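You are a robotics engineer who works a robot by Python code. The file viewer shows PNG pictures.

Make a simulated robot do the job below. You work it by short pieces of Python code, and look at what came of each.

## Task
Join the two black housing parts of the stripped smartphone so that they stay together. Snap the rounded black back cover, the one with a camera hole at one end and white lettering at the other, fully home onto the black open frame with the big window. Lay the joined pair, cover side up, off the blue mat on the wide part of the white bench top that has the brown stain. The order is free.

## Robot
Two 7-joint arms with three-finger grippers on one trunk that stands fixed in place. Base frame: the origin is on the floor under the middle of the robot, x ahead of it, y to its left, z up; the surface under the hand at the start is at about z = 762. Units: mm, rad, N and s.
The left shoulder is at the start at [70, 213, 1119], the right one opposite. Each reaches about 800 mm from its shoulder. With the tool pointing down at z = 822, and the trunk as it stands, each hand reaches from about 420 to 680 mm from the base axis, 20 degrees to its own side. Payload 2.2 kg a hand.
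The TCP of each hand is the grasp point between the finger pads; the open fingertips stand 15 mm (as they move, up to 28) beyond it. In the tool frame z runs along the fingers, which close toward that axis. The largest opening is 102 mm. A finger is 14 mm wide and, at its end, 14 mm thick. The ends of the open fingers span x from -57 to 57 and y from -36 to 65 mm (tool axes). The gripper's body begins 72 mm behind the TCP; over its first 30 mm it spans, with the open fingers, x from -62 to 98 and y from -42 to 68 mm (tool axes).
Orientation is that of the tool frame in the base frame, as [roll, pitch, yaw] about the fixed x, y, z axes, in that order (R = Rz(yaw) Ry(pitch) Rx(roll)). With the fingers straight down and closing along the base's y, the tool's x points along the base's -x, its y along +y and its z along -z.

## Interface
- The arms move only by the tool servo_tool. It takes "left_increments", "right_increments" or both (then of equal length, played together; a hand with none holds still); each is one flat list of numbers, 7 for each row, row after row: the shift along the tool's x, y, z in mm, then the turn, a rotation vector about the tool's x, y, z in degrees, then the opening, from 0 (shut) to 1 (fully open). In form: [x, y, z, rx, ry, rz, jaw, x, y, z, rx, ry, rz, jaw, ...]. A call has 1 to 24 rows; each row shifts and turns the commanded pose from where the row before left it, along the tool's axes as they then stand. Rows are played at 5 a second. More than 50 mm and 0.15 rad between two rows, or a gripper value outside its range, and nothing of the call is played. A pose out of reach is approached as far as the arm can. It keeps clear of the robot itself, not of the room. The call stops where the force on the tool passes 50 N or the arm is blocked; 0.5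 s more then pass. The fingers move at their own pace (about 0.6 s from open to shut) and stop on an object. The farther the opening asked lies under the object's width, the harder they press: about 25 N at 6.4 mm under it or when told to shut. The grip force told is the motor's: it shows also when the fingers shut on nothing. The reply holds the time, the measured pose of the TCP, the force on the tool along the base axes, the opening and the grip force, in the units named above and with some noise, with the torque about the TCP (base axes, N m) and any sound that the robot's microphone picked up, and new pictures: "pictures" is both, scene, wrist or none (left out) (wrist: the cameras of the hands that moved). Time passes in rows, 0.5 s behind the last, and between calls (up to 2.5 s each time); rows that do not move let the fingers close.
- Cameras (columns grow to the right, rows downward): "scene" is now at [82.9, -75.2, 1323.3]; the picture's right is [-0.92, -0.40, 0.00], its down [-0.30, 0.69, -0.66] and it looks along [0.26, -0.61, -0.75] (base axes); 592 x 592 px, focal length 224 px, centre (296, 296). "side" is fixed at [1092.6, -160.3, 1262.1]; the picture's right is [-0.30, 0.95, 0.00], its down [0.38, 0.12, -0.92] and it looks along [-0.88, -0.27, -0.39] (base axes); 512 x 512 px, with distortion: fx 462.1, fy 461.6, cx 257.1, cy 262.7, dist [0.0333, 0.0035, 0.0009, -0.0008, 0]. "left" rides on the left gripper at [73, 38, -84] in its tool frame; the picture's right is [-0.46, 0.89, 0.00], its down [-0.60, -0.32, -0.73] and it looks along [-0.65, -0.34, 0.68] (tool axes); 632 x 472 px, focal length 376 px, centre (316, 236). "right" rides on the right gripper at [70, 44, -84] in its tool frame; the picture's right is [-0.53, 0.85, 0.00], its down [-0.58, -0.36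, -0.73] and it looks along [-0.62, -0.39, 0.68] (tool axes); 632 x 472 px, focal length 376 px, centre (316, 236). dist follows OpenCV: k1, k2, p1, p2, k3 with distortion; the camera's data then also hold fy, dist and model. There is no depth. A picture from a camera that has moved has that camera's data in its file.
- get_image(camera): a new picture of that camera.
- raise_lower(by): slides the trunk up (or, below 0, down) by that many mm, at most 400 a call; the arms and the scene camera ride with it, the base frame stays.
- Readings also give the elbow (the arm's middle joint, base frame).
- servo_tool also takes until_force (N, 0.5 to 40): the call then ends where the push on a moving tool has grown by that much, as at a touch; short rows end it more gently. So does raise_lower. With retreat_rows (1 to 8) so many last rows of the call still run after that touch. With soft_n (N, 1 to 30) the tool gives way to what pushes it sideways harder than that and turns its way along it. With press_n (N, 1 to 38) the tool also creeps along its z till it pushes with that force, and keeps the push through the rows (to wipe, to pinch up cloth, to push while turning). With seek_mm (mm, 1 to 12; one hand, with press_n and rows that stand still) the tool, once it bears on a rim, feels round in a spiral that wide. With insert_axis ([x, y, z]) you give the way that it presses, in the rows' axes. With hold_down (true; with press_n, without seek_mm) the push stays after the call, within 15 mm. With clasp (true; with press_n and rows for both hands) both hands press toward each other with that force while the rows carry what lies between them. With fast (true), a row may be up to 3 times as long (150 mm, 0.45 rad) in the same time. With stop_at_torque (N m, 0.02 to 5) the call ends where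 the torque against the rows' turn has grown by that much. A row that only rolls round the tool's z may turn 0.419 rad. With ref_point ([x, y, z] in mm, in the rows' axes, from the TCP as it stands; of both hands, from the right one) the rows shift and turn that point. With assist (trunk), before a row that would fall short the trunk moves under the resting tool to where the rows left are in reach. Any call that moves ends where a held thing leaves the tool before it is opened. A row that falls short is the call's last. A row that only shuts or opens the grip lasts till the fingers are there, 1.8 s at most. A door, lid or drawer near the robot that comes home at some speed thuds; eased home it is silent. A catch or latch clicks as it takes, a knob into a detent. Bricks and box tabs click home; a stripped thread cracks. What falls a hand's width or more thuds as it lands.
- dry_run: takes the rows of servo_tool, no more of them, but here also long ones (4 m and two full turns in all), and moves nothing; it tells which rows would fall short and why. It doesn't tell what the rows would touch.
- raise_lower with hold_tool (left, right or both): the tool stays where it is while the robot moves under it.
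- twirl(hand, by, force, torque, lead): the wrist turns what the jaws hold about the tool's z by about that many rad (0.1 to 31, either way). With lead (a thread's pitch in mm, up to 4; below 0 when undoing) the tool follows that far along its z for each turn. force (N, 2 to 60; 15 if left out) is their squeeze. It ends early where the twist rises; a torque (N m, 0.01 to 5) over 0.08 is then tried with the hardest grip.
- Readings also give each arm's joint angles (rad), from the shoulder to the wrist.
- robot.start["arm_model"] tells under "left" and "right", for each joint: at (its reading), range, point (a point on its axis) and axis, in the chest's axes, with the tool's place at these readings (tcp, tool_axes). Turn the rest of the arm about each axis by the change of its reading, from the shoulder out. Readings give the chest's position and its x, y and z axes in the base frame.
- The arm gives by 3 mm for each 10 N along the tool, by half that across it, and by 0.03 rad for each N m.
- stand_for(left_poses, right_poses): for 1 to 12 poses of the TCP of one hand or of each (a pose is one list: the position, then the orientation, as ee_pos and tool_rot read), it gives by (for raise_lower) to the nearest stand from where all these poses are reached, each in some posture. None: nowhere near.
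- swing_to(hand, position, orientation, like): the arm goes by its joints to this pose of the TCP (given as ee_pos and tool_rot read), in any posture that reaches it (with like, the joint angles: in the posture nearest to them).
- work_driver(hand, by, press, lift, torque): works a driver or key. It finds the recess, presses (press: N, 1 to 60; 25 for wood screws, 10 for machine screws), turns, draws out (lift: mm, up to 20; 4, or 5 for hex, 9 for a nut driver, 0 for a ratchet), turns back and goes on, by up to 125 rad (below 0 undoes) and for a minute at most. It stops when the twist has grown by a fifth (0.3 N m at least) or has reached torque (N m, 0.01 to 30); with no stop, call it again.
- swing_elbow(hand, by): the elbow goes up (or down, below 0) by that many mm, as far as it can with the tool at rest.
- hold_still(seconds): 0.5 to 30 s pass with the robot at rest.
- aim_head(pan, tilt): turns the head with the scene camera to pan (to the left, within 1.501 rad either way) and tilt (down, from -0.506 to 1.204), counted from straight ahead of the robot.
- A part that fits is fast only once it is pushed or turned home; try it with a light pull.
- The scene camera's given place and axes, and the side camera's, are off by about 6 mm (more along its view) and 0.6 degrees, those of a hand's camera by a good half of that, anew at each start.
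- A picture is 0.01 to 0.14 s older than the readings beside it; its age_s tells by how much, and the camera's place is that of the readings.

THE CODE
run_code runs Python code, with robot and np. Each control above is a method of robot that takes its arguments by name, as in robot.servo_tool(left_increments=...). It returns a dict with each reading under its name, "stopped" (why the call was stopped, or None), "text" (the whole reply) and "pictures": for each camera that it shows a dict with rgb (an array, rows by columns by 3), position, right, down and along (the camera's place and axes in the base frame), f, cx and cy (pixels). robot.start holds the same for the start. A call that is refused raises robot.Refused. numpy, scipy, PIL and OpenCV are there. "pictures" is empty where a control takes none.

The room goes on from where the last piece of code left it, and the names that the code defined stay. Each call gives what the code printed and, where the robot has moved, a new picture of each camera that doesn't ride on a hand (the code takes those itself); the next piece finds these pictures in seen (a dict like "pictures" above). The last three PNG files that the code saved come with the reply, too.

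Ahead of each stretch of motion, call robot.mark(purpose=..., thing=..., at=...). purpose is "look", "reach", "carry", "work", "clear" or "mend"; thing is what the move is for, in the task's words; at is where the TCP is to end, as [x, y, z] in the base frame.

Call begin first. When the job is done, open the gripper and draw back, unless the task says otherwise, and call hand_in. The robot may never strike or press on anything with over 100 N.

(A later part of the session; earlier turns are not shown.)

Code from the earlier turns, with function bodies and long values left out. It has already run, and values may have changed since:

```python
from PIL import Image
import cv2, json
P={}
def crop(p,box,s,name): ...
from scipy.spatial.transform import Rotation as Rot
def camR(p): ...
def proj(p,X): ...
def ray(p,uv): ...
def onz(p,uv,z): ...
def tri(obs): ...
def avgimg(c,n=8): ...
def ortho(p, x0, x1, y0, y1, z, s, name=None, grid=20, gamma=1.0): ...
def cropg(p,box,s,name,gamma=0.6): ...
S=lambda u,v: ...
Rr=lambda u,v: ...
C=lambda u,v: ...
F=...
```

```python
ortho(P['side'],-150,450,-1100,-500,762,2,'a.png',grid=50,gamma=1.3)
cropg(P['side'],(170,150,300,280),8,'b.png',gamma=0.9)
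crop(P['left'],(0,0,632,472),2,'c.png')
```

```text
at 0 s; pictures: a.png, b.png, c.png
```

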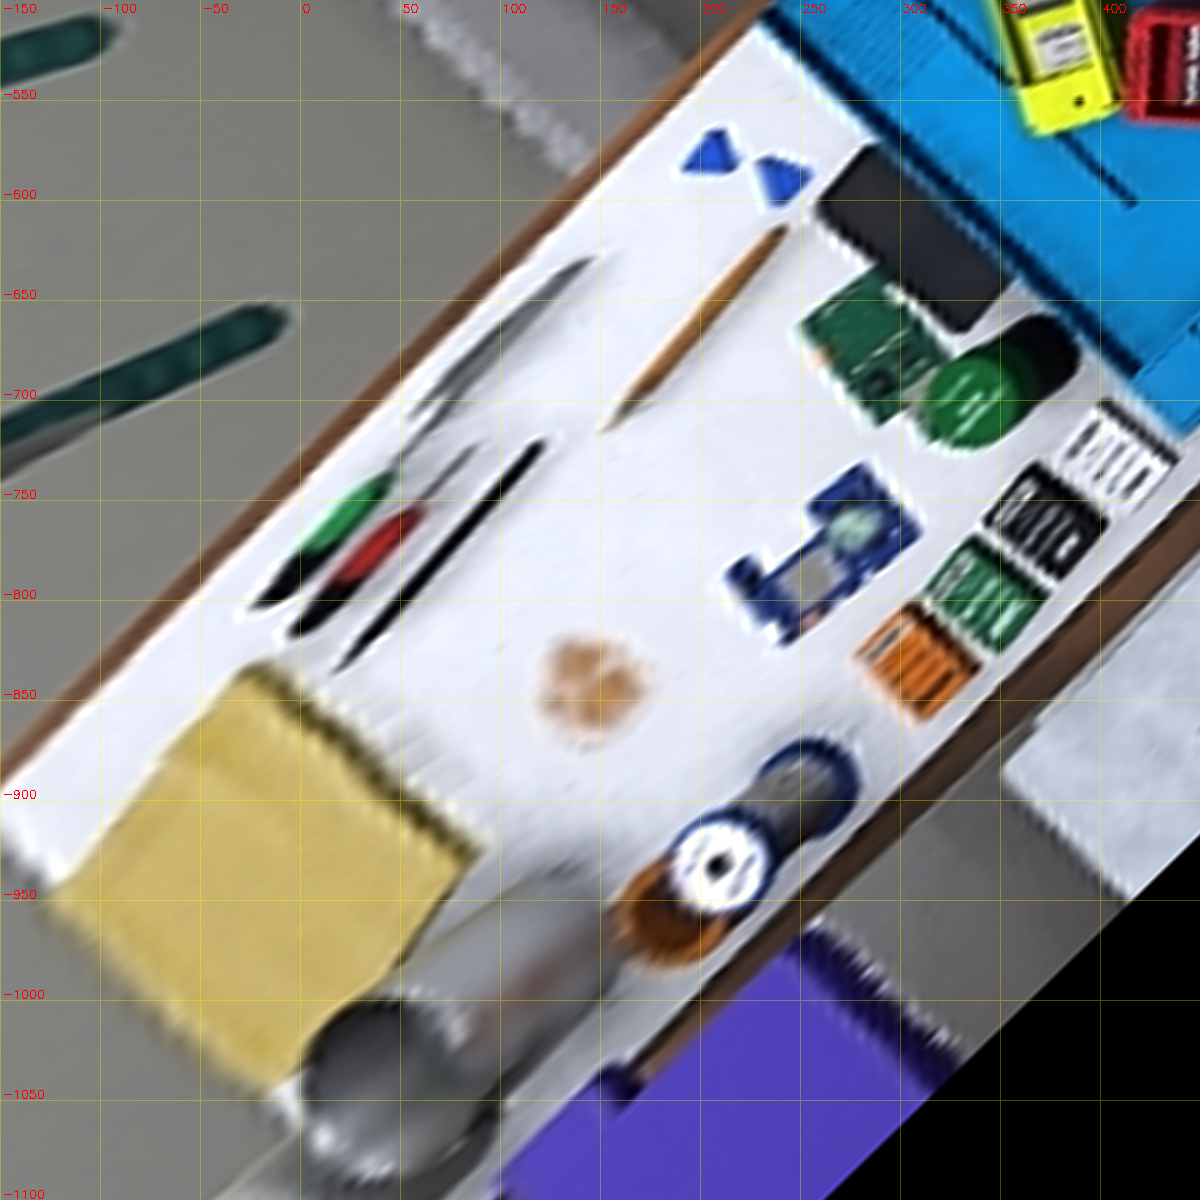

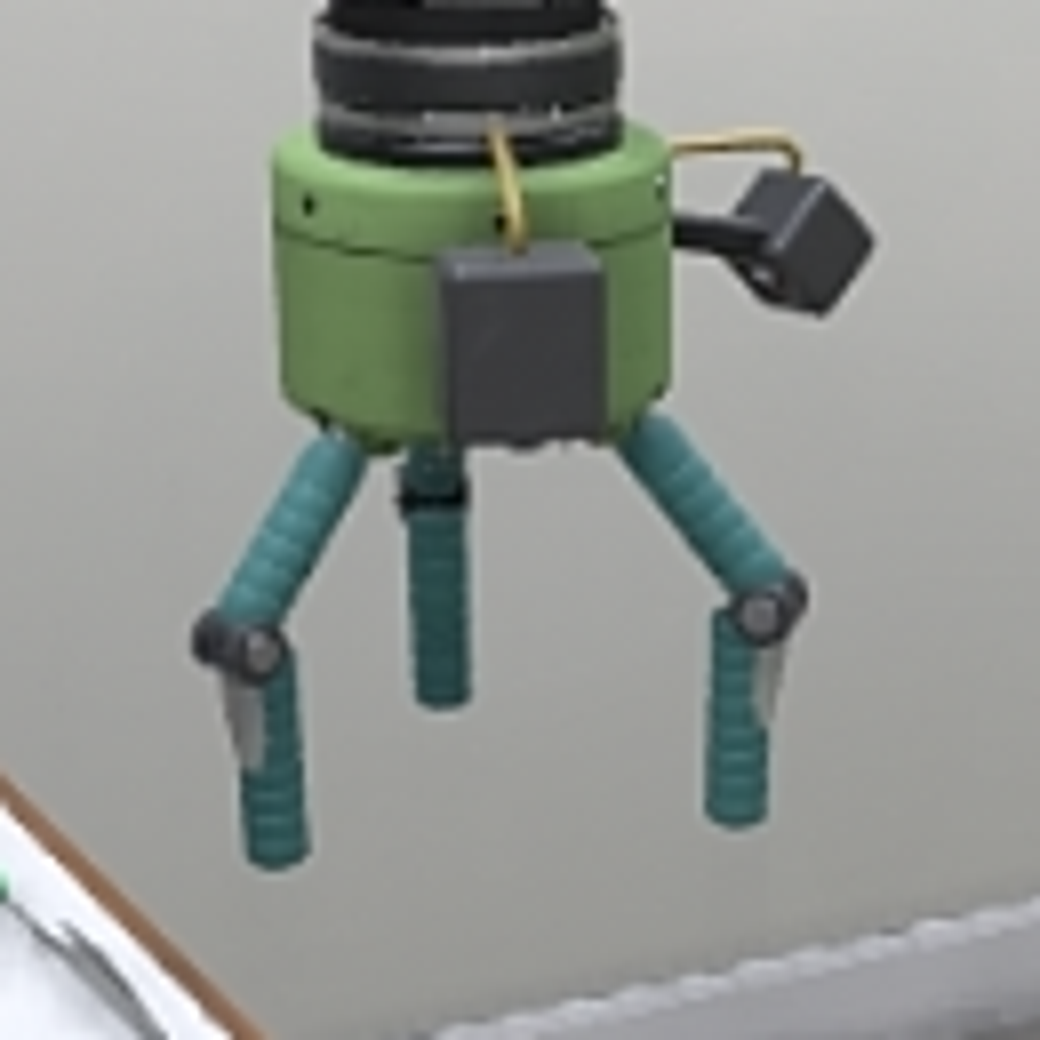

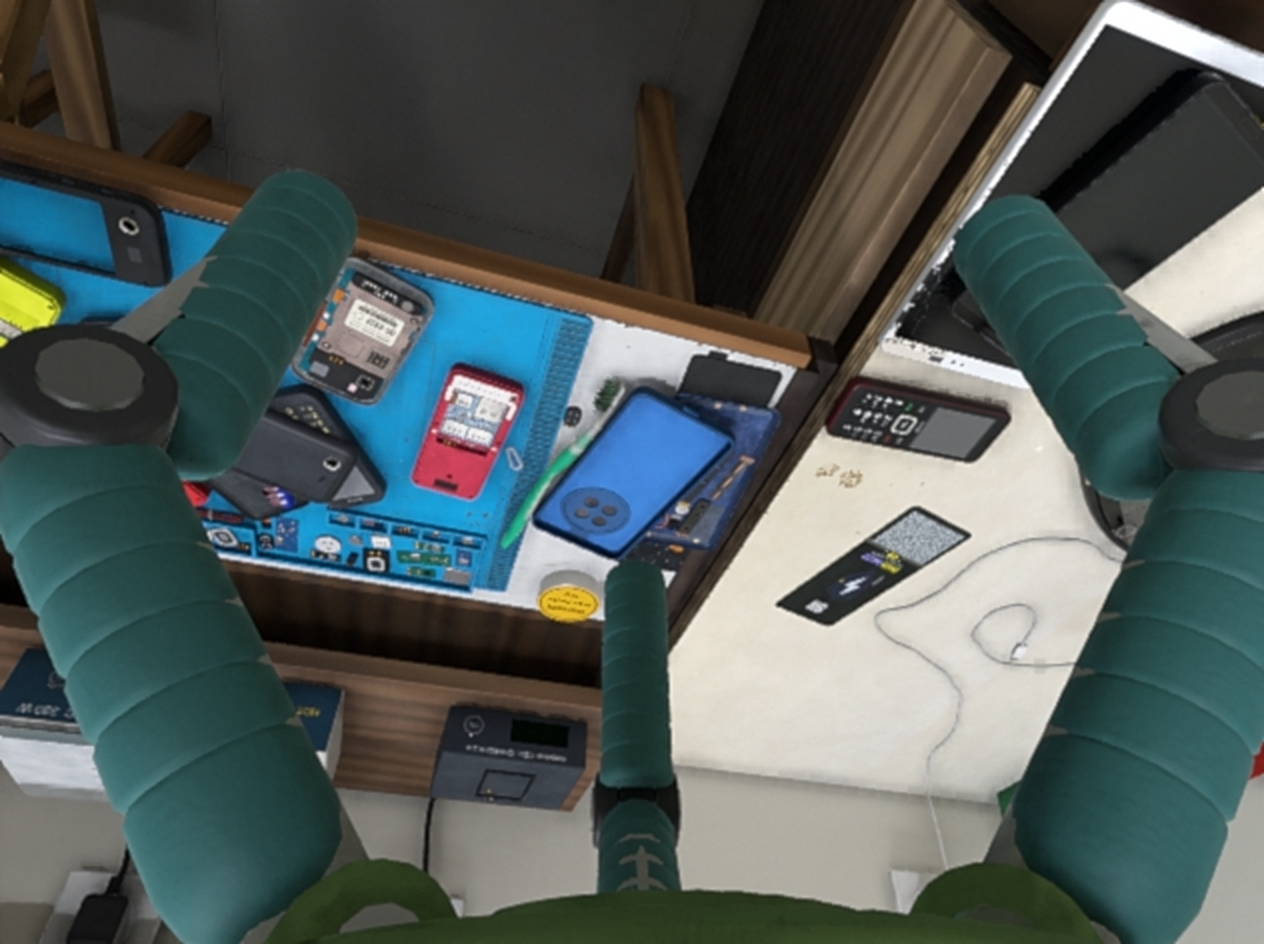

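```python
for i in range(4):
    r=robot.get_image(camera='right'); p=r['pictures']['right']
    print({k:v for k,v in r.items() if k not in('pictures','text')},p['position'],p['right'],p['along'])
print(r['text'])
def Rz(a): return Rot.from_euler('z',a,degrees=True).as_matrix()
def down(az): return Rz(az)@np.diag([1.,-1,-1])
def pose(r,h='right'): return np.array(r[h+'_ee_pos'],float),Rot.from_euler('xyz',r[h+'_tool_rot']).as_matrix()
def rows_from(p0,R0,way):
    rows=[];p,R=np.array(p0,float),R0
    for (q,Q,j) in way:
        d=R.T@(np.array(q)-p); w=Rot.from_matrix(R.T@Q).as_rotvec(degrees=True)
        rows+= [*map(float,d),*map(float,w),float(j)]; p,R=np.array(q,float),Q
    return rows
def seg(p0,R0,p1,R1,j0,j1,n=None,step=30,ease=True):
    p0=np.array(p0,float);p1=np.array(p1,float)
    w=Rot.from_matrix(R0.T@R1).as_rotvec()
    if n is None: n=int(max(1,np.ceil(np.linalg.norm(p1-p0)/step),np.ceil(np.linalg.norm(w)/0.145)))
    return [(p0+(p1-p0)*t,R0@Rot.from_rotvec(w*t).as_matrix(),j0+(j1-j0)*t) for t in np.arange(1,n+1)/n]
p0,R0=pose(robot.start)
way=[([522,-400,880],down(26),1),([522,-400,803],down(26),1),([522,-400,850],down(26),.8),([360,-390,850],down(47),.8),([360,-390,786],down(47),.8),([360,-390,850],down(47),.8),([150,-790,850],down(47),.8),([150,-790,784],down(47),.8)]
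print(robot.dry_run(right_increments=rows_from(p0,R0,way))['text'])
```

```text
{'stopped': None, 'taken': ''} [ 307.2 -382.1 1061. ] [0.5336 0.8457 0.0009] [ 0.6198 -0.3905 -0.6807]
{'stopped': None, 'taken': ''} [ 307.2 -382.1 1061. ] [0.5336 0.8457 0.0009] [ 0.6198 -0.3905 -0.6807]
{'stopped': None, 'taken': ''} [ 307.2 -382.1 1061. ] [0.5336 0.8457 0.0009] [ 0.6198 -0.3905 -0.6807]
{'stopped': None, 'taken': ''} [ 307.2 -382.1 1061. ] [0.5336 0.8457 0.0009] [ 0.6198 -0.3905 -0.6807]
taken
right hand would fall short: row 8 (row 8: the arm is stretched; short by 56.0 mm and 0.0 rad; the last pose is in reach with the trunk moved by -100.0 mm; with assist the robot looks for a place from which the rows are in reach)
at 0 s; pictures: scene, side
```

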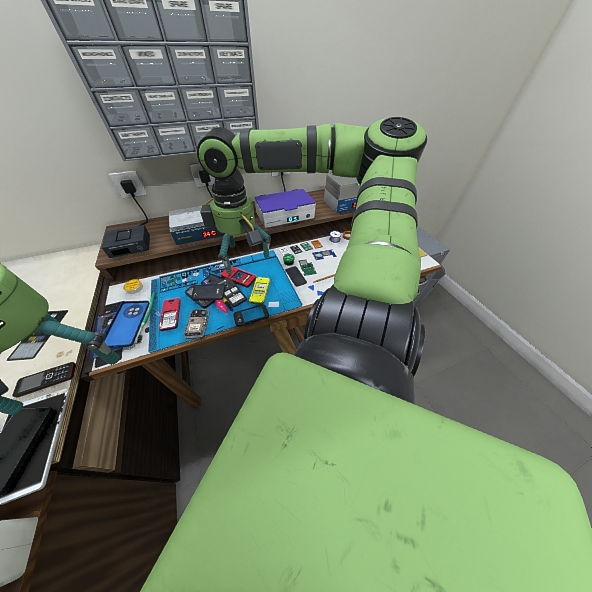

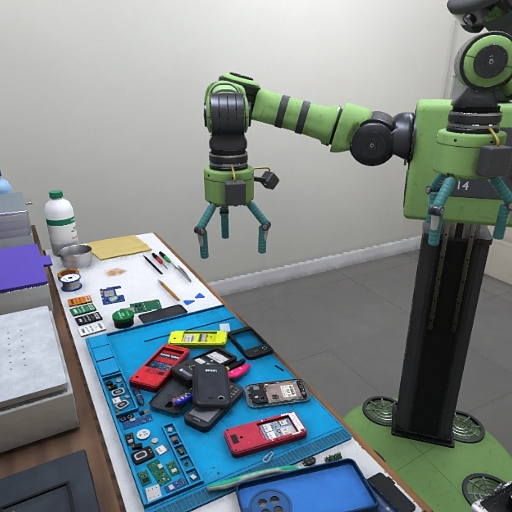

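```python
def eul(R): return list(map(float,Rot.from_matrix(R).as_euler('xyz')))
print(robot.stand_for(right_poses=[[527,-408,803]+eul(down(26)),[368,-398,786]+eul(down(47)),[150,-785,784]+eul(down(47))])['text'])
def ramp(n,k=3):
    v=np.minimum(1,np.minimum(np.arange(1,n+1),np.arange(n,0,-1))/k); return np.cumsum(v)/v.sum()
def seg(p0,R0,p1,R1,j0,j1,n,k=3):
    p0=np.array(p0,float);p1=np.array(p1,float)
    w=Rot.from_matrix(R0.T@R1).as_rotvec()
    return [(p0+(p1-p0)*t,R0@Rot.from_rotvec(w*t).as_matrix(),j0+(j1-j0)*t) for t in ramp(n,k)]
P['left']=avgimg('left',6)
V=[P['right']]; RD=[robot.start]
robot.mark(purpose='reach',thing='rounded black back cover',at=[527,-408,803])
way=seg(p0,R0,[526,-408,965],down(26),1,1,21)
r=robot.servo_tool(right_increments=rows_from(p0,R0,way)); print(r['text'])
V.append(avgimg('right')); RD.append(r)
cropg(V[-1],(0,0,632,472),2,'a.png',0.7)
print({k:v for k,v in V[-1].items() if k not in('rgb','f32')})
```

```text
by: None
time: 4.8
left_ee_pos: [406.3, -70.9, 1049.8]
left_tool_rot: [3.14, -0.001, -3.141]
left_ft_force: [0.5, 0.6, -1.1]
left_moment: [-0.01, 0.03, 0.02]
left_finger_gap: 100.0
left_grip_force: 0.0
left_joint angles: [1.78, 0.03, -1.33, 1.494, -1.375, 1.827, -1.625]
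left_elbow: [364.6, 193.5, 1188.3]
right_ee_pos: [524.1, -407.2, 964.4]
right_tool_rot: [-3.14, -0.001, 0.456]
right_ft_force: [0.2, 0.2, 0.0]
right_moment: [-0.01, -0.02, 0.0]
right_finger_gap: 99.7
right_grip_force: 0.0
right_joint angles: [-0.808, 2.412, 0.358, 1.293, 2.323, -1.206, 2.759]
right_elbow: [256.3, -407.7, 1257.3]
right joints allow a turn about the tool's z of: [0.349, -5.934]
trunk travel left (down, up): [-656.0, 284.0]
chest position: [-0.7, 0.5, 1119.1]
chest axes: [[1.0, 0.0, 0.0001], [0.0, 1.0, 0.0001], [-0.0001, -0.0001, 1.0]]
head pan, tilt: [-1.159, 0.85]
{'position': array([ 605.4, -418.1, 1048.6]), 'right': array([-1.082e-01, -9.942e-01, -9.000e-04]), 'down': array([-0.6792,  0.0732,  0.7303]), 'along': array([-0.7259,  0.0796, -0.6831]), 'f': 376.4, 'cx': 316.0, 'cy': 236.0, 'age_s': 0.021}
at 5 s; pictures: scene, side, a.png
```

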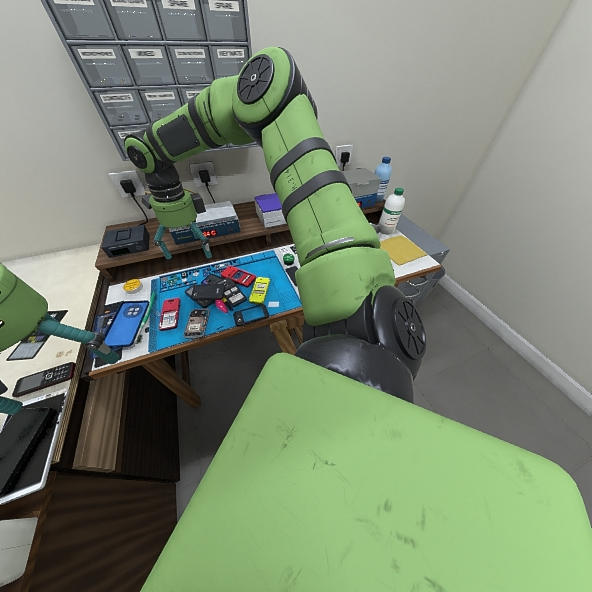

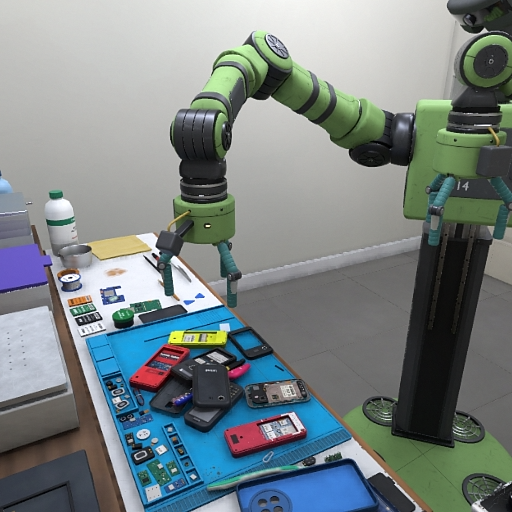

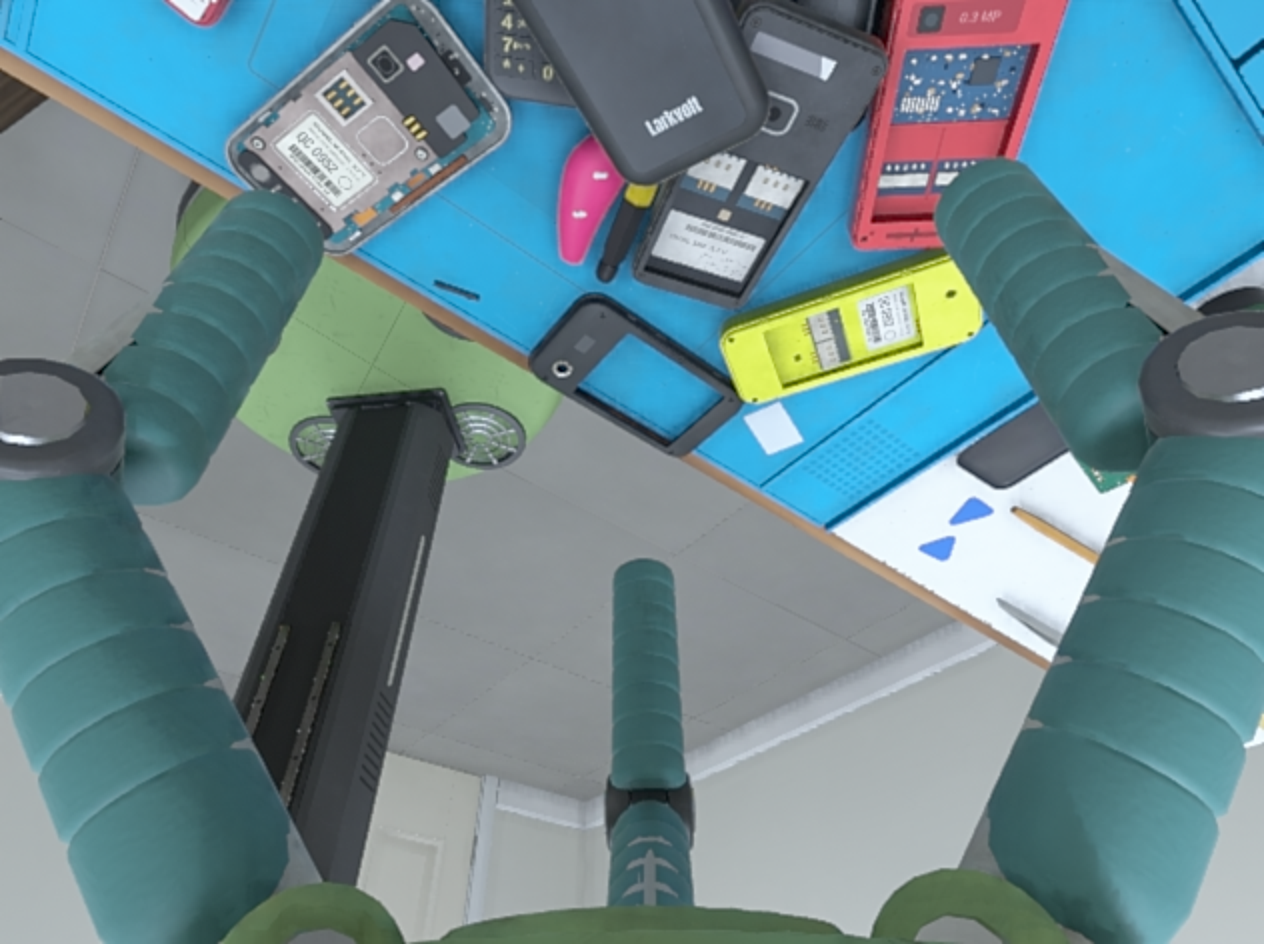

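```python
CMD=(np.array([526,-408,965.]),down(26))
for q in [(150,-785),(150,-775),(160,-770),(165,-760),(175,-750),(185,-740),(200,-730),(140,-790),(140,-800)]:
    print(q,np.hypot(q[0]-70,q[1]+213).round(),robot.stand_for(right_poses=[[*q,784]+eul(down(47))])['text'],robot.stand_for(right_poses=[[527,-408,803]+eul(down(26)),[368,-398,786]+eul(down(47)),[*q,784]+eul(down(47)),[*q,830]+eul(down(47))])['text'])
cropg(V[1],(240,0,460,240),5,'a.png')
cropg(V[1],(255,135,385,240),10,'b.png',0.5)
```

```text
(150, -785) 578.0 by: None by: None
(150, -775) 568.0 by: None by: None
(160, -770) 564.0 by: None by: None
(165, -760) 555.0 by: None by: None
(175, -750) 547.0 by: -100.0 by: -100.0
(185, -740) 539.0 by: -100.0 by: -100.0
(200, -730) 533.0 by: -100.0 by: -100.0
(140, -790) 581.0 by: None by: None
(140, -800) 591.0 by: None by: None
at 5 s; pictures: scene, side, a.png, b.png
```

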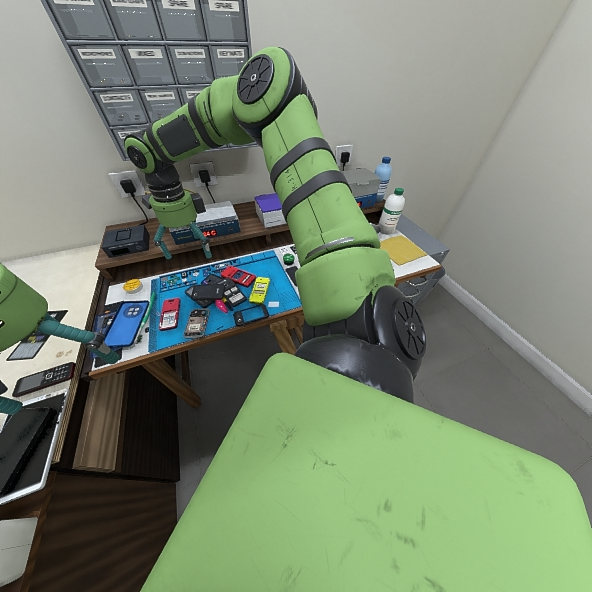

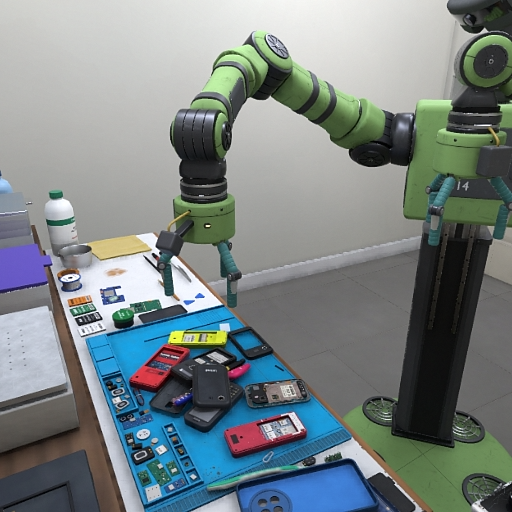

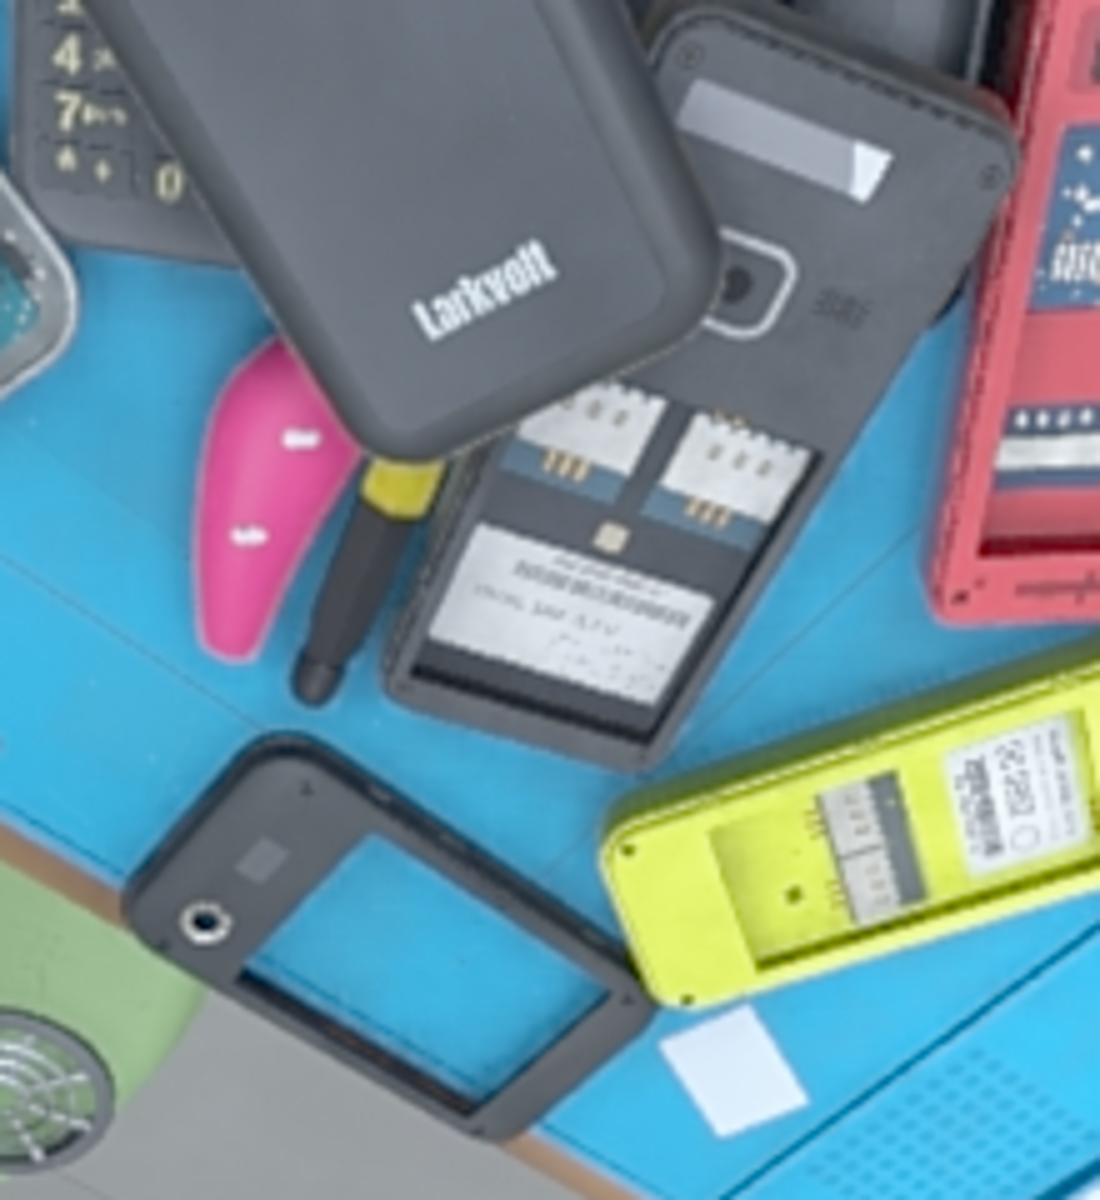

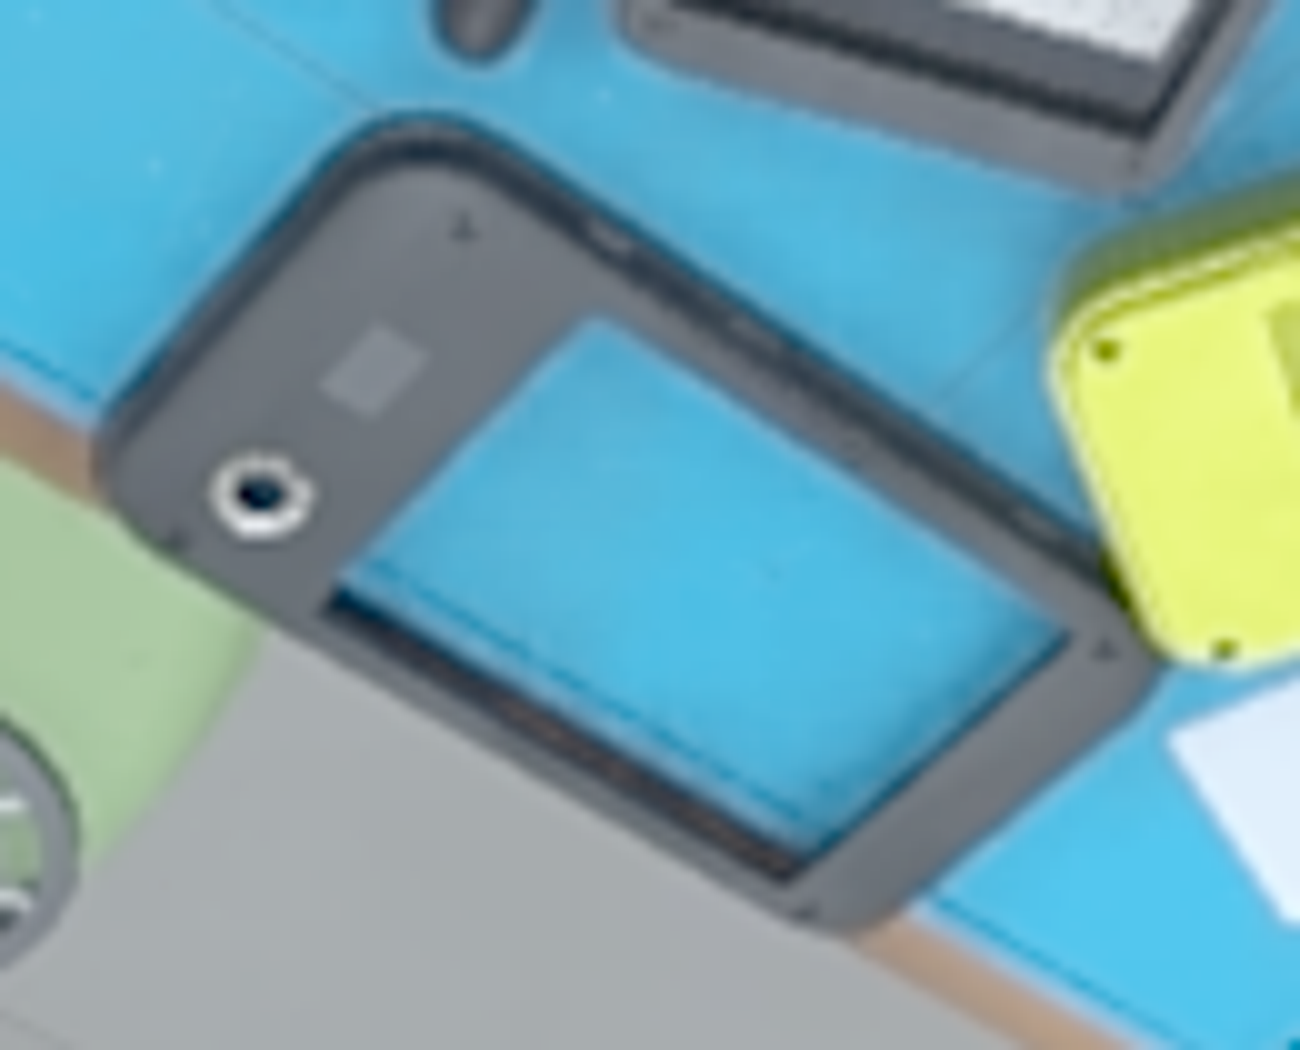

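```python
dz=100
base=[([527,-408,803+dz],down(26),1),([527,-408,850+dz],down(26),.8),([368,-398,830+dz],down(47),.8),([368,-398,786+dz],down(47),.8),([368,-398,840+dz],down(47),.8)]
for q in [(195,-745),(180,-755),(170,-765),(160,-775),(150,-785)]:
    way=base+[([*q,830+dz],down(47),.8),([*q,784+dz],down(47),.8)]
    print(q,robot.dry_run(right_increments=rows_from(*CMD,way))['text'])
```

```text
(195, -745) every row is in reach
(180, -755) every row is in reach
(170, -765) every row is in reach
(160, -775) every row is in reach
(150, -785) every row is in reach
at 5 s; pictures: scene, side
```

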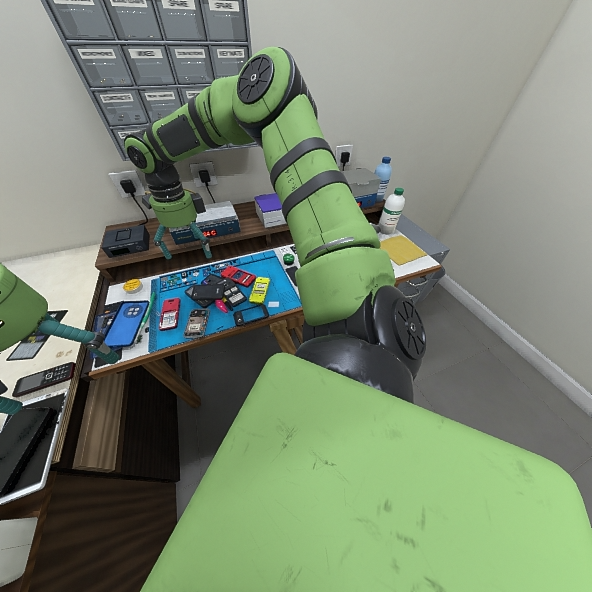

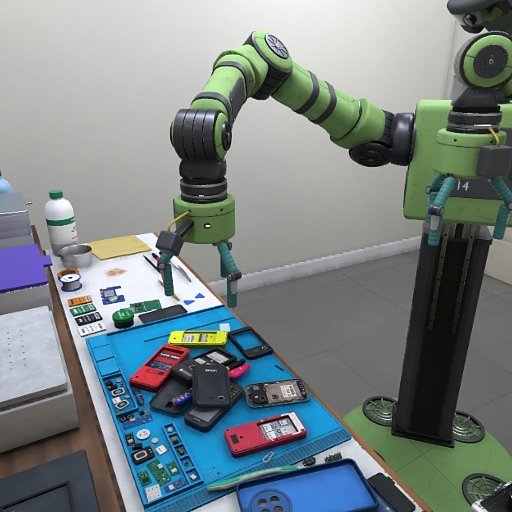

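```python
robot.mark(purpose='reach',thing='rounded black back cover',at=[527,-408,803])
r=robot.raise_lower(by=-100); print(r['text'])
V.append(avgimg('right')); RD.append(r)
P['left2']=avgimg('left',6); P['scene2']=avgimg('scene',6)
cropg(V[-1],(0,0,632,472),2,'a.png',0.7)
cropg(P['left2'],(0,0,632,472),2,'b.png',0.7)
print({k:v for k,v in V[-1].items() if k not in('rgb','f32')})
```

```text
time: 6.5
left_ee_pos: [406.8, -72.5, 951.5]
left_tool_rot: [3.14, -0.001, -3.141]
left_ft_force: [-0.6, -0.4, 0.0]
left_moment: [0.03, -0.03, 0.05]
left_finger_gap: 100.0
left_grip_force: 0.0
left_joint angles: [1.78, 0.03, -1.326, 1.494, -1.374, 1.831, -1.625]
left_elbow: [361.2, 192.0, 1087.8]
right_ee_pos: [525.1, -406.4, 866.0]
right_tool_rot: [-3.14, -0.003, 0.456]
right_ft_force: [0.0, -0.8, -0.4]
right_moment: [-0.01, -0.04, 0.02]
right_finger_gap: 99.7
right_grip_force: 0.1
right_joint angles: [-0.803, 2.419, 0.347, 1.292, 2.335, -1.203, 2.752]
right_elbow: [258.5, -405.2, 1160.9]
trunk travel left (down, up): [-556.0, 384.0]
chest position: [-0.4, 0.3, 1017.6]
chest axes: [[1.0, 0.0, 0.0002], [0.0, 1.0, -0.0001], [-0.0002, 0.0001, 1.0]]
head pan, tilt: [-1.159, 0.85]
{'position': array([ 606.4, -417.9,  951.1]), 'right': array([-0.109 , -0.994 , -0.0041]), 'down': array([-0.6809,  0.0717,  0.7289]), 'along': array([-0.7241,  0.0822, -0.6847]), 'f': 376.4, 'cx': 316.0, 'cy': 236.0, 'age_s': 0.035}
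at 6 s; pictures: scene, side, a.png, b.png
```

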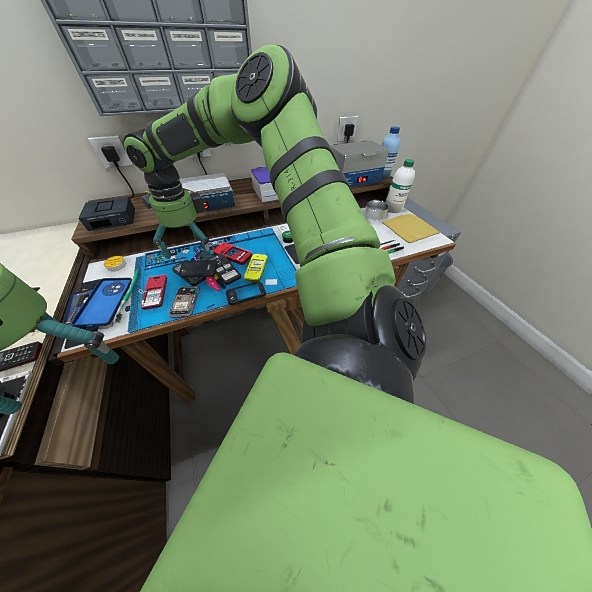

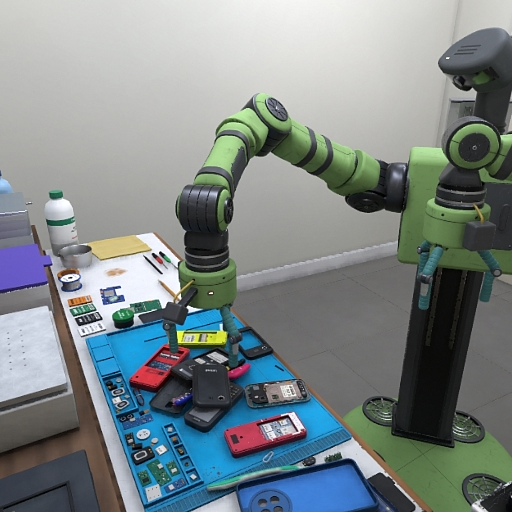

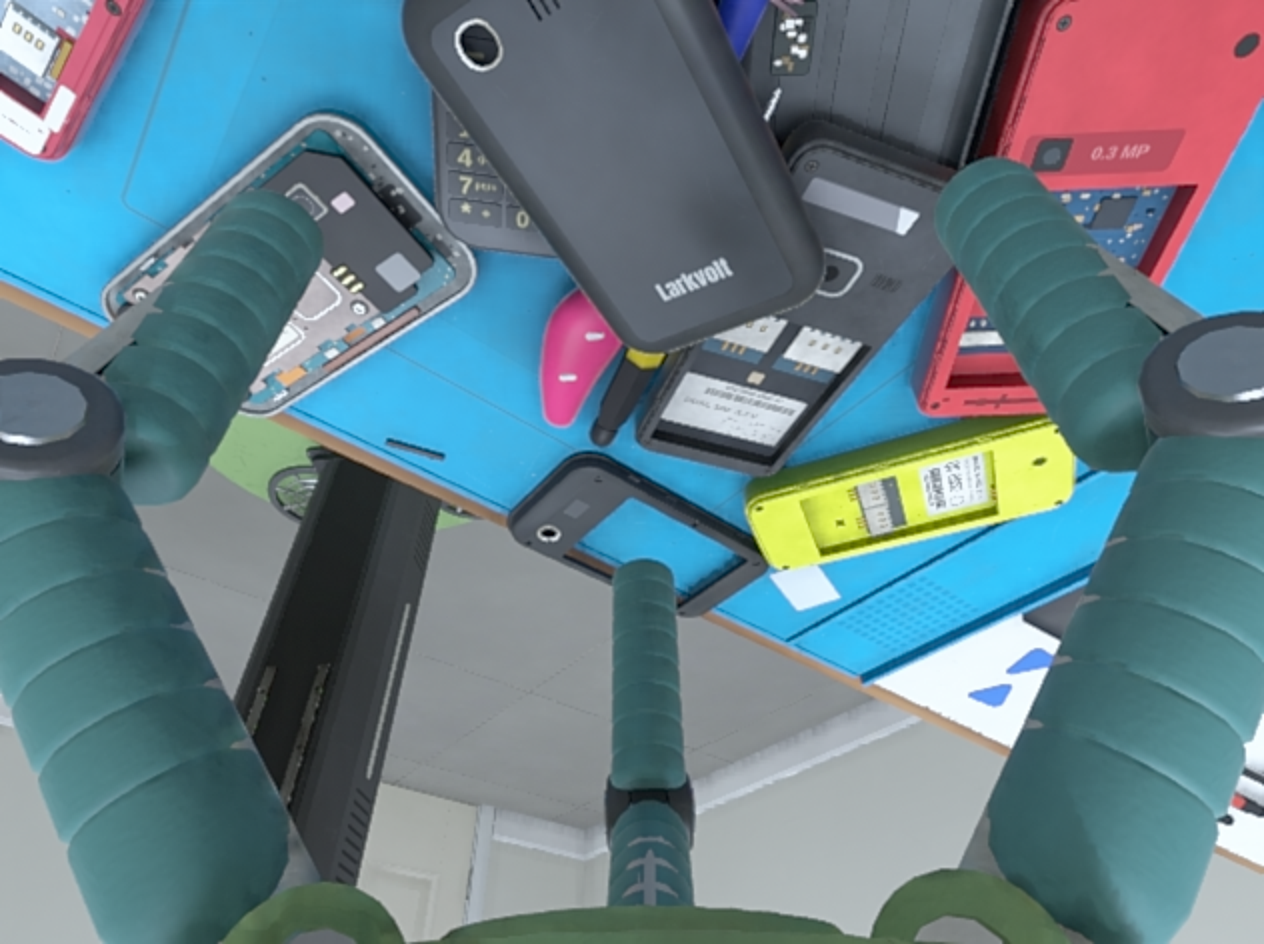

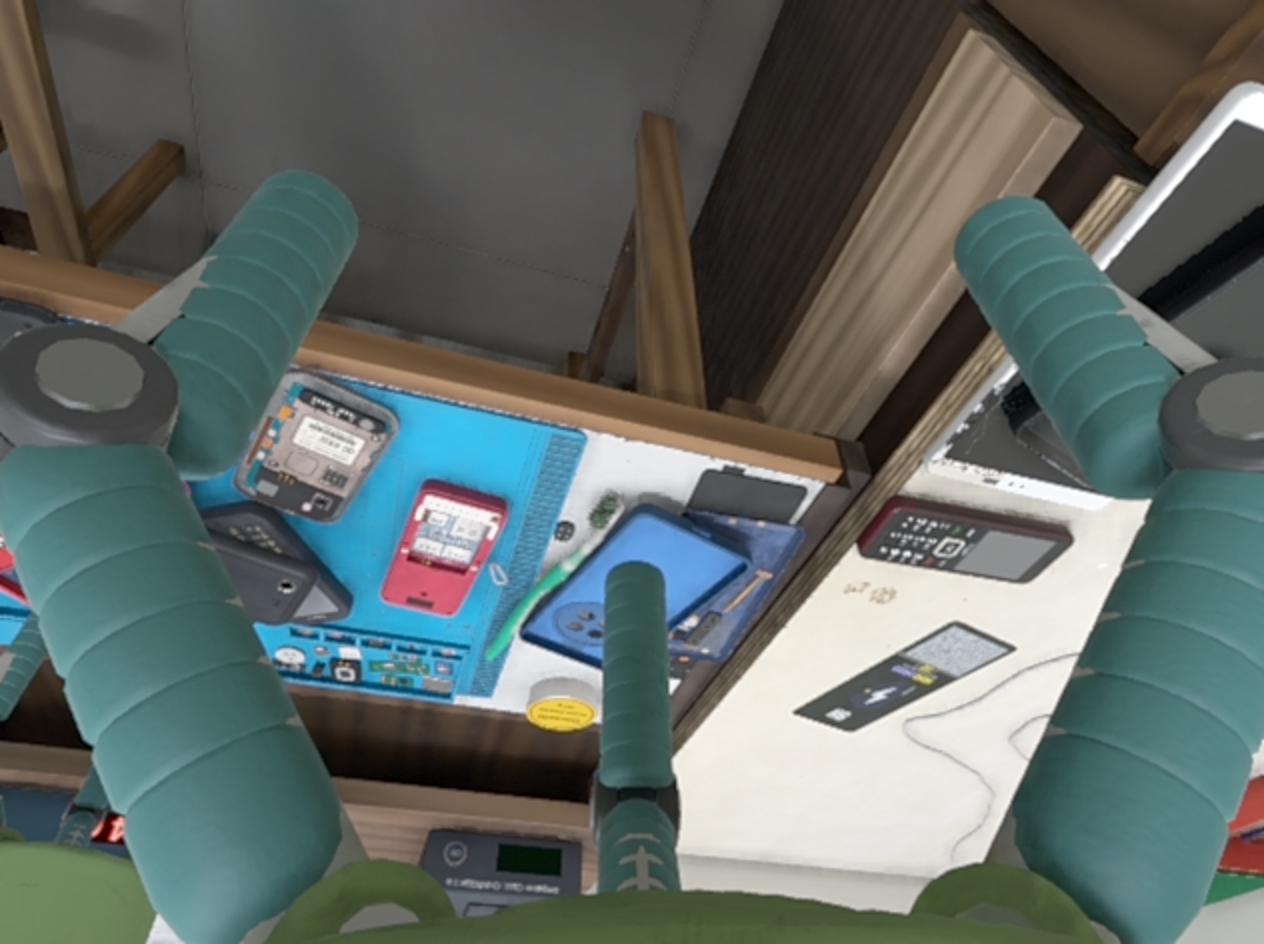

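```python
from scipy.optimize import least_squares
a0=lambda u,v:np.array([280+u/5,v/5]); a1=lambda u,v:np.array([240+u/5,v/5]); h=lambda u,v:np.array([u/2,v/2])
OBS={'pink1':{0:a0(711,407),1:a1(249,536),2:h(568,377)},
'pink2':{0:a0(684,521),1:a1(301,438),2:h(595,336)},
'chip':{0:a0(367,552),1:a1(611,537),2:h(757,377)},
'fscrew':{0:a0(558,92),1:a1(306,789),2:h(597,480)},
'ys1':{0:a0(161,236),1:a1(628,849),2:h(764,507)},
'ys2':{0:h(537,15),1:a1(686,1000),2:h(785,565)},
'ysq':{0:h(527,96),1:a1(794,893),2:h(840,523)},
'ycam':{0:h(454,248),1:h(951,294),2:h(1038,461)},
'rcam':{0:a0(218,976),1:h(930,19),2:h(1051,153)},
'logo':{0:a0(595,755),1:a1(485,292),2:h(694,279)},
'hole':{0:a0(918,864),2:h(478,44)},
'sim':{0:h(1074,161),1:h(345,98)},
'qc':{0:h(1117,87),1:h(322,164)},
'pscrew':{0:h(1004,142),1:h(421,154),2:h(359,308)},
}
def gray(p): return cv2.cvtColor(((p.get('f32',p['rgb'])/255.)**0.6).astype(np.float32),cv2.COLOR_RGB2GRAY)
def patch(p,X,half,s=4):
    g=p.setdefault('g',None)
    if g is None: g=p['g']=gray(p)
    t=np.arange(-half*s,half*s+1)/s; A,B=np.meshgrid(t,t)
    uv=proj(p,np.stack([X[0]+A,X[1]+B,np.full_like(A,X[2])],-1)).astype(np.float32)
    return cv2.remap(g,uv[...,0]-.5,uv[...,1]-.5,cv2.INTER_CUBIC,borderMode=cv2.BORDER_REPLICATE)
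def match(pa,uva,pb,uvb,z,half=4,srch=2,s=4):
    Xa=onz(pa,uva,z);Xb=onz(pb,uvb,z)
    T=cv2.GaussianBlur(patch(pa,Xa,half),(0,0),1.5);I=cv2.GaussianBlur(patch(pb,Xb,half+srch),(0,0),1.5)
    c=cv2.matchTemplate(I,T,cv2.TM_CCOEFF_NORMED); j,i=np.unravel_index(c.argmax(),c.shape)
    if not(0<i<c.shape[1]-1 and 0<j<c.shape[0]-1): return uvb,0
    di=.5*(c[j,i-1]-c[j,i+1])/(c[j,i-1]-2*c[j,i]+c[j,i+1]); dj=.5*(c[j-1,i]-c[j+1,i])/(c[j-1,i]-2*c[j,i]+c[j+1,i])
    return proj(pb,Xb+[(i+di)/s-srch,(j+dj)/s-srch,0]),c.max()
for k,o in OBS.items():
    z=tri([(V[i],uv) for i,uv in o.items()])[0][2]; ref=1 if 1 in o else 2
    for i in o:
        if i!=ref:
            uv,c=match(V[ref],o[ref],V[i],o[i],z,half=3 if k not in('logo','qc','hole','sim') else 7); print(k,i,(uv-o[i]).round(2),round(float(c),2),end='; ')
            if c>.7: o[i]=uv
print()
def corr(p,ext,dv=np.zeros(6)):
    R=camR(p).T; q=dict(p)
    q['position']=p['position']+R@ext[:3]+dv[:3]
    R2=Rot.from_rotvec(dv[3:6]).as_matrix()@R@Rot.from_rotvec(ext[3:6]).as_matrix()
    q['right'],q['down'],q['along']=R2.T; return q
def bundle(OBS,V,sp=0.3,sr=0.001):
    keys=list(OBS); n=len(V)
    X0=np.array([tri([(V[i],uv) for i,uv in OBS[k].items()])[0] for k in keys])
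    idx=[[j for j,k in enumerate(keys) if i in OBS[k]] for i in range(n)]
    uvs=[np.array([OBS[keys[j]][i] for j in idx[i]]).reshape(-1,2) for i in range(n)]
    def res(x):
        ext=x[:6];dv=x[6:6+6*n].reshape(n,6);X=x[6+6*n:].reshape(-1,3)
        o=[ext[:3]/3,ext[3:]/0.006,(dv[:,:3]/sp).ravel(),(dv[:,3:]/sr).ravel()]
        for i in range(n): o.append(((proj(corr(V[i],ext,dv[i]),X[idx[i]])-uvs[i])/0.25).ravel())
        return np.concatenate(o)
    s=least_squares(res,np.r_[np.zeros(6+6*n),X0.ravel()],x_scale='jac',loss='soft_l1',f_scale=2)
    x=s.x; cov=np.linalg.inv(s.jac.T@s.jac); sd=np.sqrt(np.diag(cov))
    print('rms px',np.sqrt(np.mean(s.fun[6+6*n:]**2))*.25,'\next',x[:3].round(2),np.degrees(x[3:6]).round(2),'sd',sd[:3].round(2),np.degrees(sd[3:6]).round(2),'pt sd',sd[-3:].round(2))
    dv=x[6:6+6*n].reshape(n,6); print(np.c_[dv[:,:3],np.degrees(dv[:,3:])].round(2))
    return x[:6],[corr(V[i],x[:6],dv[i]) for i in range(n)],dict(zip(keys,x[6+6*n:].reshape(-1,3)))
EXT,W,PT=bundle(OBS,V)
for k in PT: print(k,PT[k].round(1),[ (proj(W[i],PT[k])-uv).round(2) for i,uv in OBS[k].items()])
```

```text
pink1 0 [-0.11  0.3 ] 0.95; pink1 2 [-0.11  0.38] 0.98; pink2 0 [-0.05  0.37] 0.94; pink2 2 [-0.18 -0.15] 0.98; chip 0 [0.31 0.28] 0.97; chip 2 [-0.6  0.3] 0.98; fscrew 0 [0. 0.] 0.0; fscrew 2 [ 0.34 -0.12] 0.91; ys1 0 [0.21 0.53] 0.88; ys1 2 [-2.44  0.59] 0.96; ys2 0 [0.54 0.43] 0.91; ys2 2 [0.09 1.  ] 0.88; ysq 0 [0.78 0.82] 0.98; ysq 2 [ 0.1  -0.43] 0.97; ycam 0 [0.35 0.72] 0.99; ycam 2 [0.78 0.37] 0.99; rcam 0 [0.25 0.4 ] 0.87; rcam 2 [-0.26  1.13] 0.99; logo 0 [-0.47  0.2 ] 0.88; logo 2 [0.15 0.83] 0.98; hole 0 [-0.01  0.37] 0.68; sim 0 [-1.3   1.11] 0.74; qc 0 [-1.72 -0.01] 0.97; pscrew 0 [ 0.76 -0.07] 0.63; pscrew 2 [-0.23  0.19] 0.93; 
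rms px 0.09262960044906919 
ext [-1.15  1.    0.96] [0.24 0.25 0.38] sd [1.07 2.34 2.22] [0.14 0.28 0.27] pt sd [0.8  0.67 3.29]
[[ 0.01 -0.01 -0.44  0.02  0.03 -0.08]
 [ 0.3   0.04  0.57  0.03 -0.01  0.01]
 [-0.31 -0.03 -0.06 -0.03  0.04  0.06]]
pink1 [ 463.2 -382.5  775.5] [array([-0.04,  0.01]), array([-0.06, -0.  ]), array([0.01, 0.01])]
pink2 [ 478.3 -392.9  776.5] [array([ 0.04, -0.02]), array([ 0.02, -0.01]), array([0.02, 0.01])]
chip [ 456.4 -438.6  774.8] [array([-0.03,  0.01]), array([ 0.02, -0.02]), array([-0.04,  0.02])]
fscrew [ 411.7 -384.1  769.9] [array([ 0.04, -0.  ]), array([-0.13,  0.07]), array([ 0.15, -0.05])]
ys1 [ 396.5 -440.3  775.7] [array([-0.01,  0.01]), array([-0.03,  0.04]), array([ 0.01, -0.03])]
ys2 [ 359.4 -451.   775.5] [array([ 0.07, -0.06]), array([ 0.03, -0.1 ]), array([0.08, 0.08])]
ysq [ 379.5 -471.3  771.1] [array([ 0.08, -0.06]), array([ 0.05, -0.  ]), array([0.06, 0.02])]
ycam [ 409.8 -533.6  775.7] [array([ 0.18, -0.16]), array([0.1 , 0.03]), array([0.08, 0.02])]
rcam [ 518.3 -505.4  778.4] [array([0.02, 0.02]), array([ 0.19, -0.05]), array([-0.13,  0.04])]
logo [ 501.8 -421.3  790.1] [array([-0.18,  0.06]), array([ 0.04, -0.05]), array([-0.14,  0.03])]
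hole [ 558.1 -381.4  786.2] [array([-0.21,  0.03]), array([-0.09,  0.01])]
sim [ 513.6 -307.1  771.4] [array([-0.04,  0.  ]), array([-0.03,  0.01])]
qc [ 491.7 -289.1  771. ] [array([-0.27,  0.  ]), array([-0.32,  0.08])]
pscrew [ 491.2 -327.3  770.9] [array([0.28, 0.02]), array([0.01, 0.08]), array([ 0.18, -0.09])]
at 6 s; pictures: none, as the robot has not moved
```

```python
cropg(V[2],(190,0,430,195),6,'a.png',0.55)
cropg(V[0],(355,105,490,215),10,'b.png',0.55)
# nominal camera in tool frame
for p,r in zip(V,RD):
    t,R=pose(r); print((R.T@(p['position']-t)).round(2),(camR(p)@R).round(4).ravel())
a=np.arctan2(44,70)
def toolcam(az,el,pos):
    e=np.array([np.cos(az),np.sin(az),0]); z=np.array([0,0,1.])
    return dict(position=np.array(pos,float),right=np.array([-e[1],e[0],0]),down=-e*np.cos(el)-z*np.sin(el),along=-e*np.sin(el)+z*np.cos(el),f=376.4,cx=316.,cy=236.)
cropg(P['left'],(110,185,205,270),12,'c.png',0.55)
```

```text
[ 70.81  44.31 -84.8 ] [-0.5331  0.846  -0.0009 -0.5748 -0.363  -0.7333 -0.6207 -0.3905  0.6799]
[ 68.28  45.45 -84.2 ] [-0.5349  0.8449 -0.001  -0.5768 -0.366  -0.7303 -0.6174 -0.3901  0.6831]
[ 68.18  45.99 -84.97] [-0.5356  0.8445  0.0011 -0.5776 -0.3654 -0.73   -0.616  -0.3916  0.6835]
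at 6 s; pictures: a.png, b.png, c.png
```

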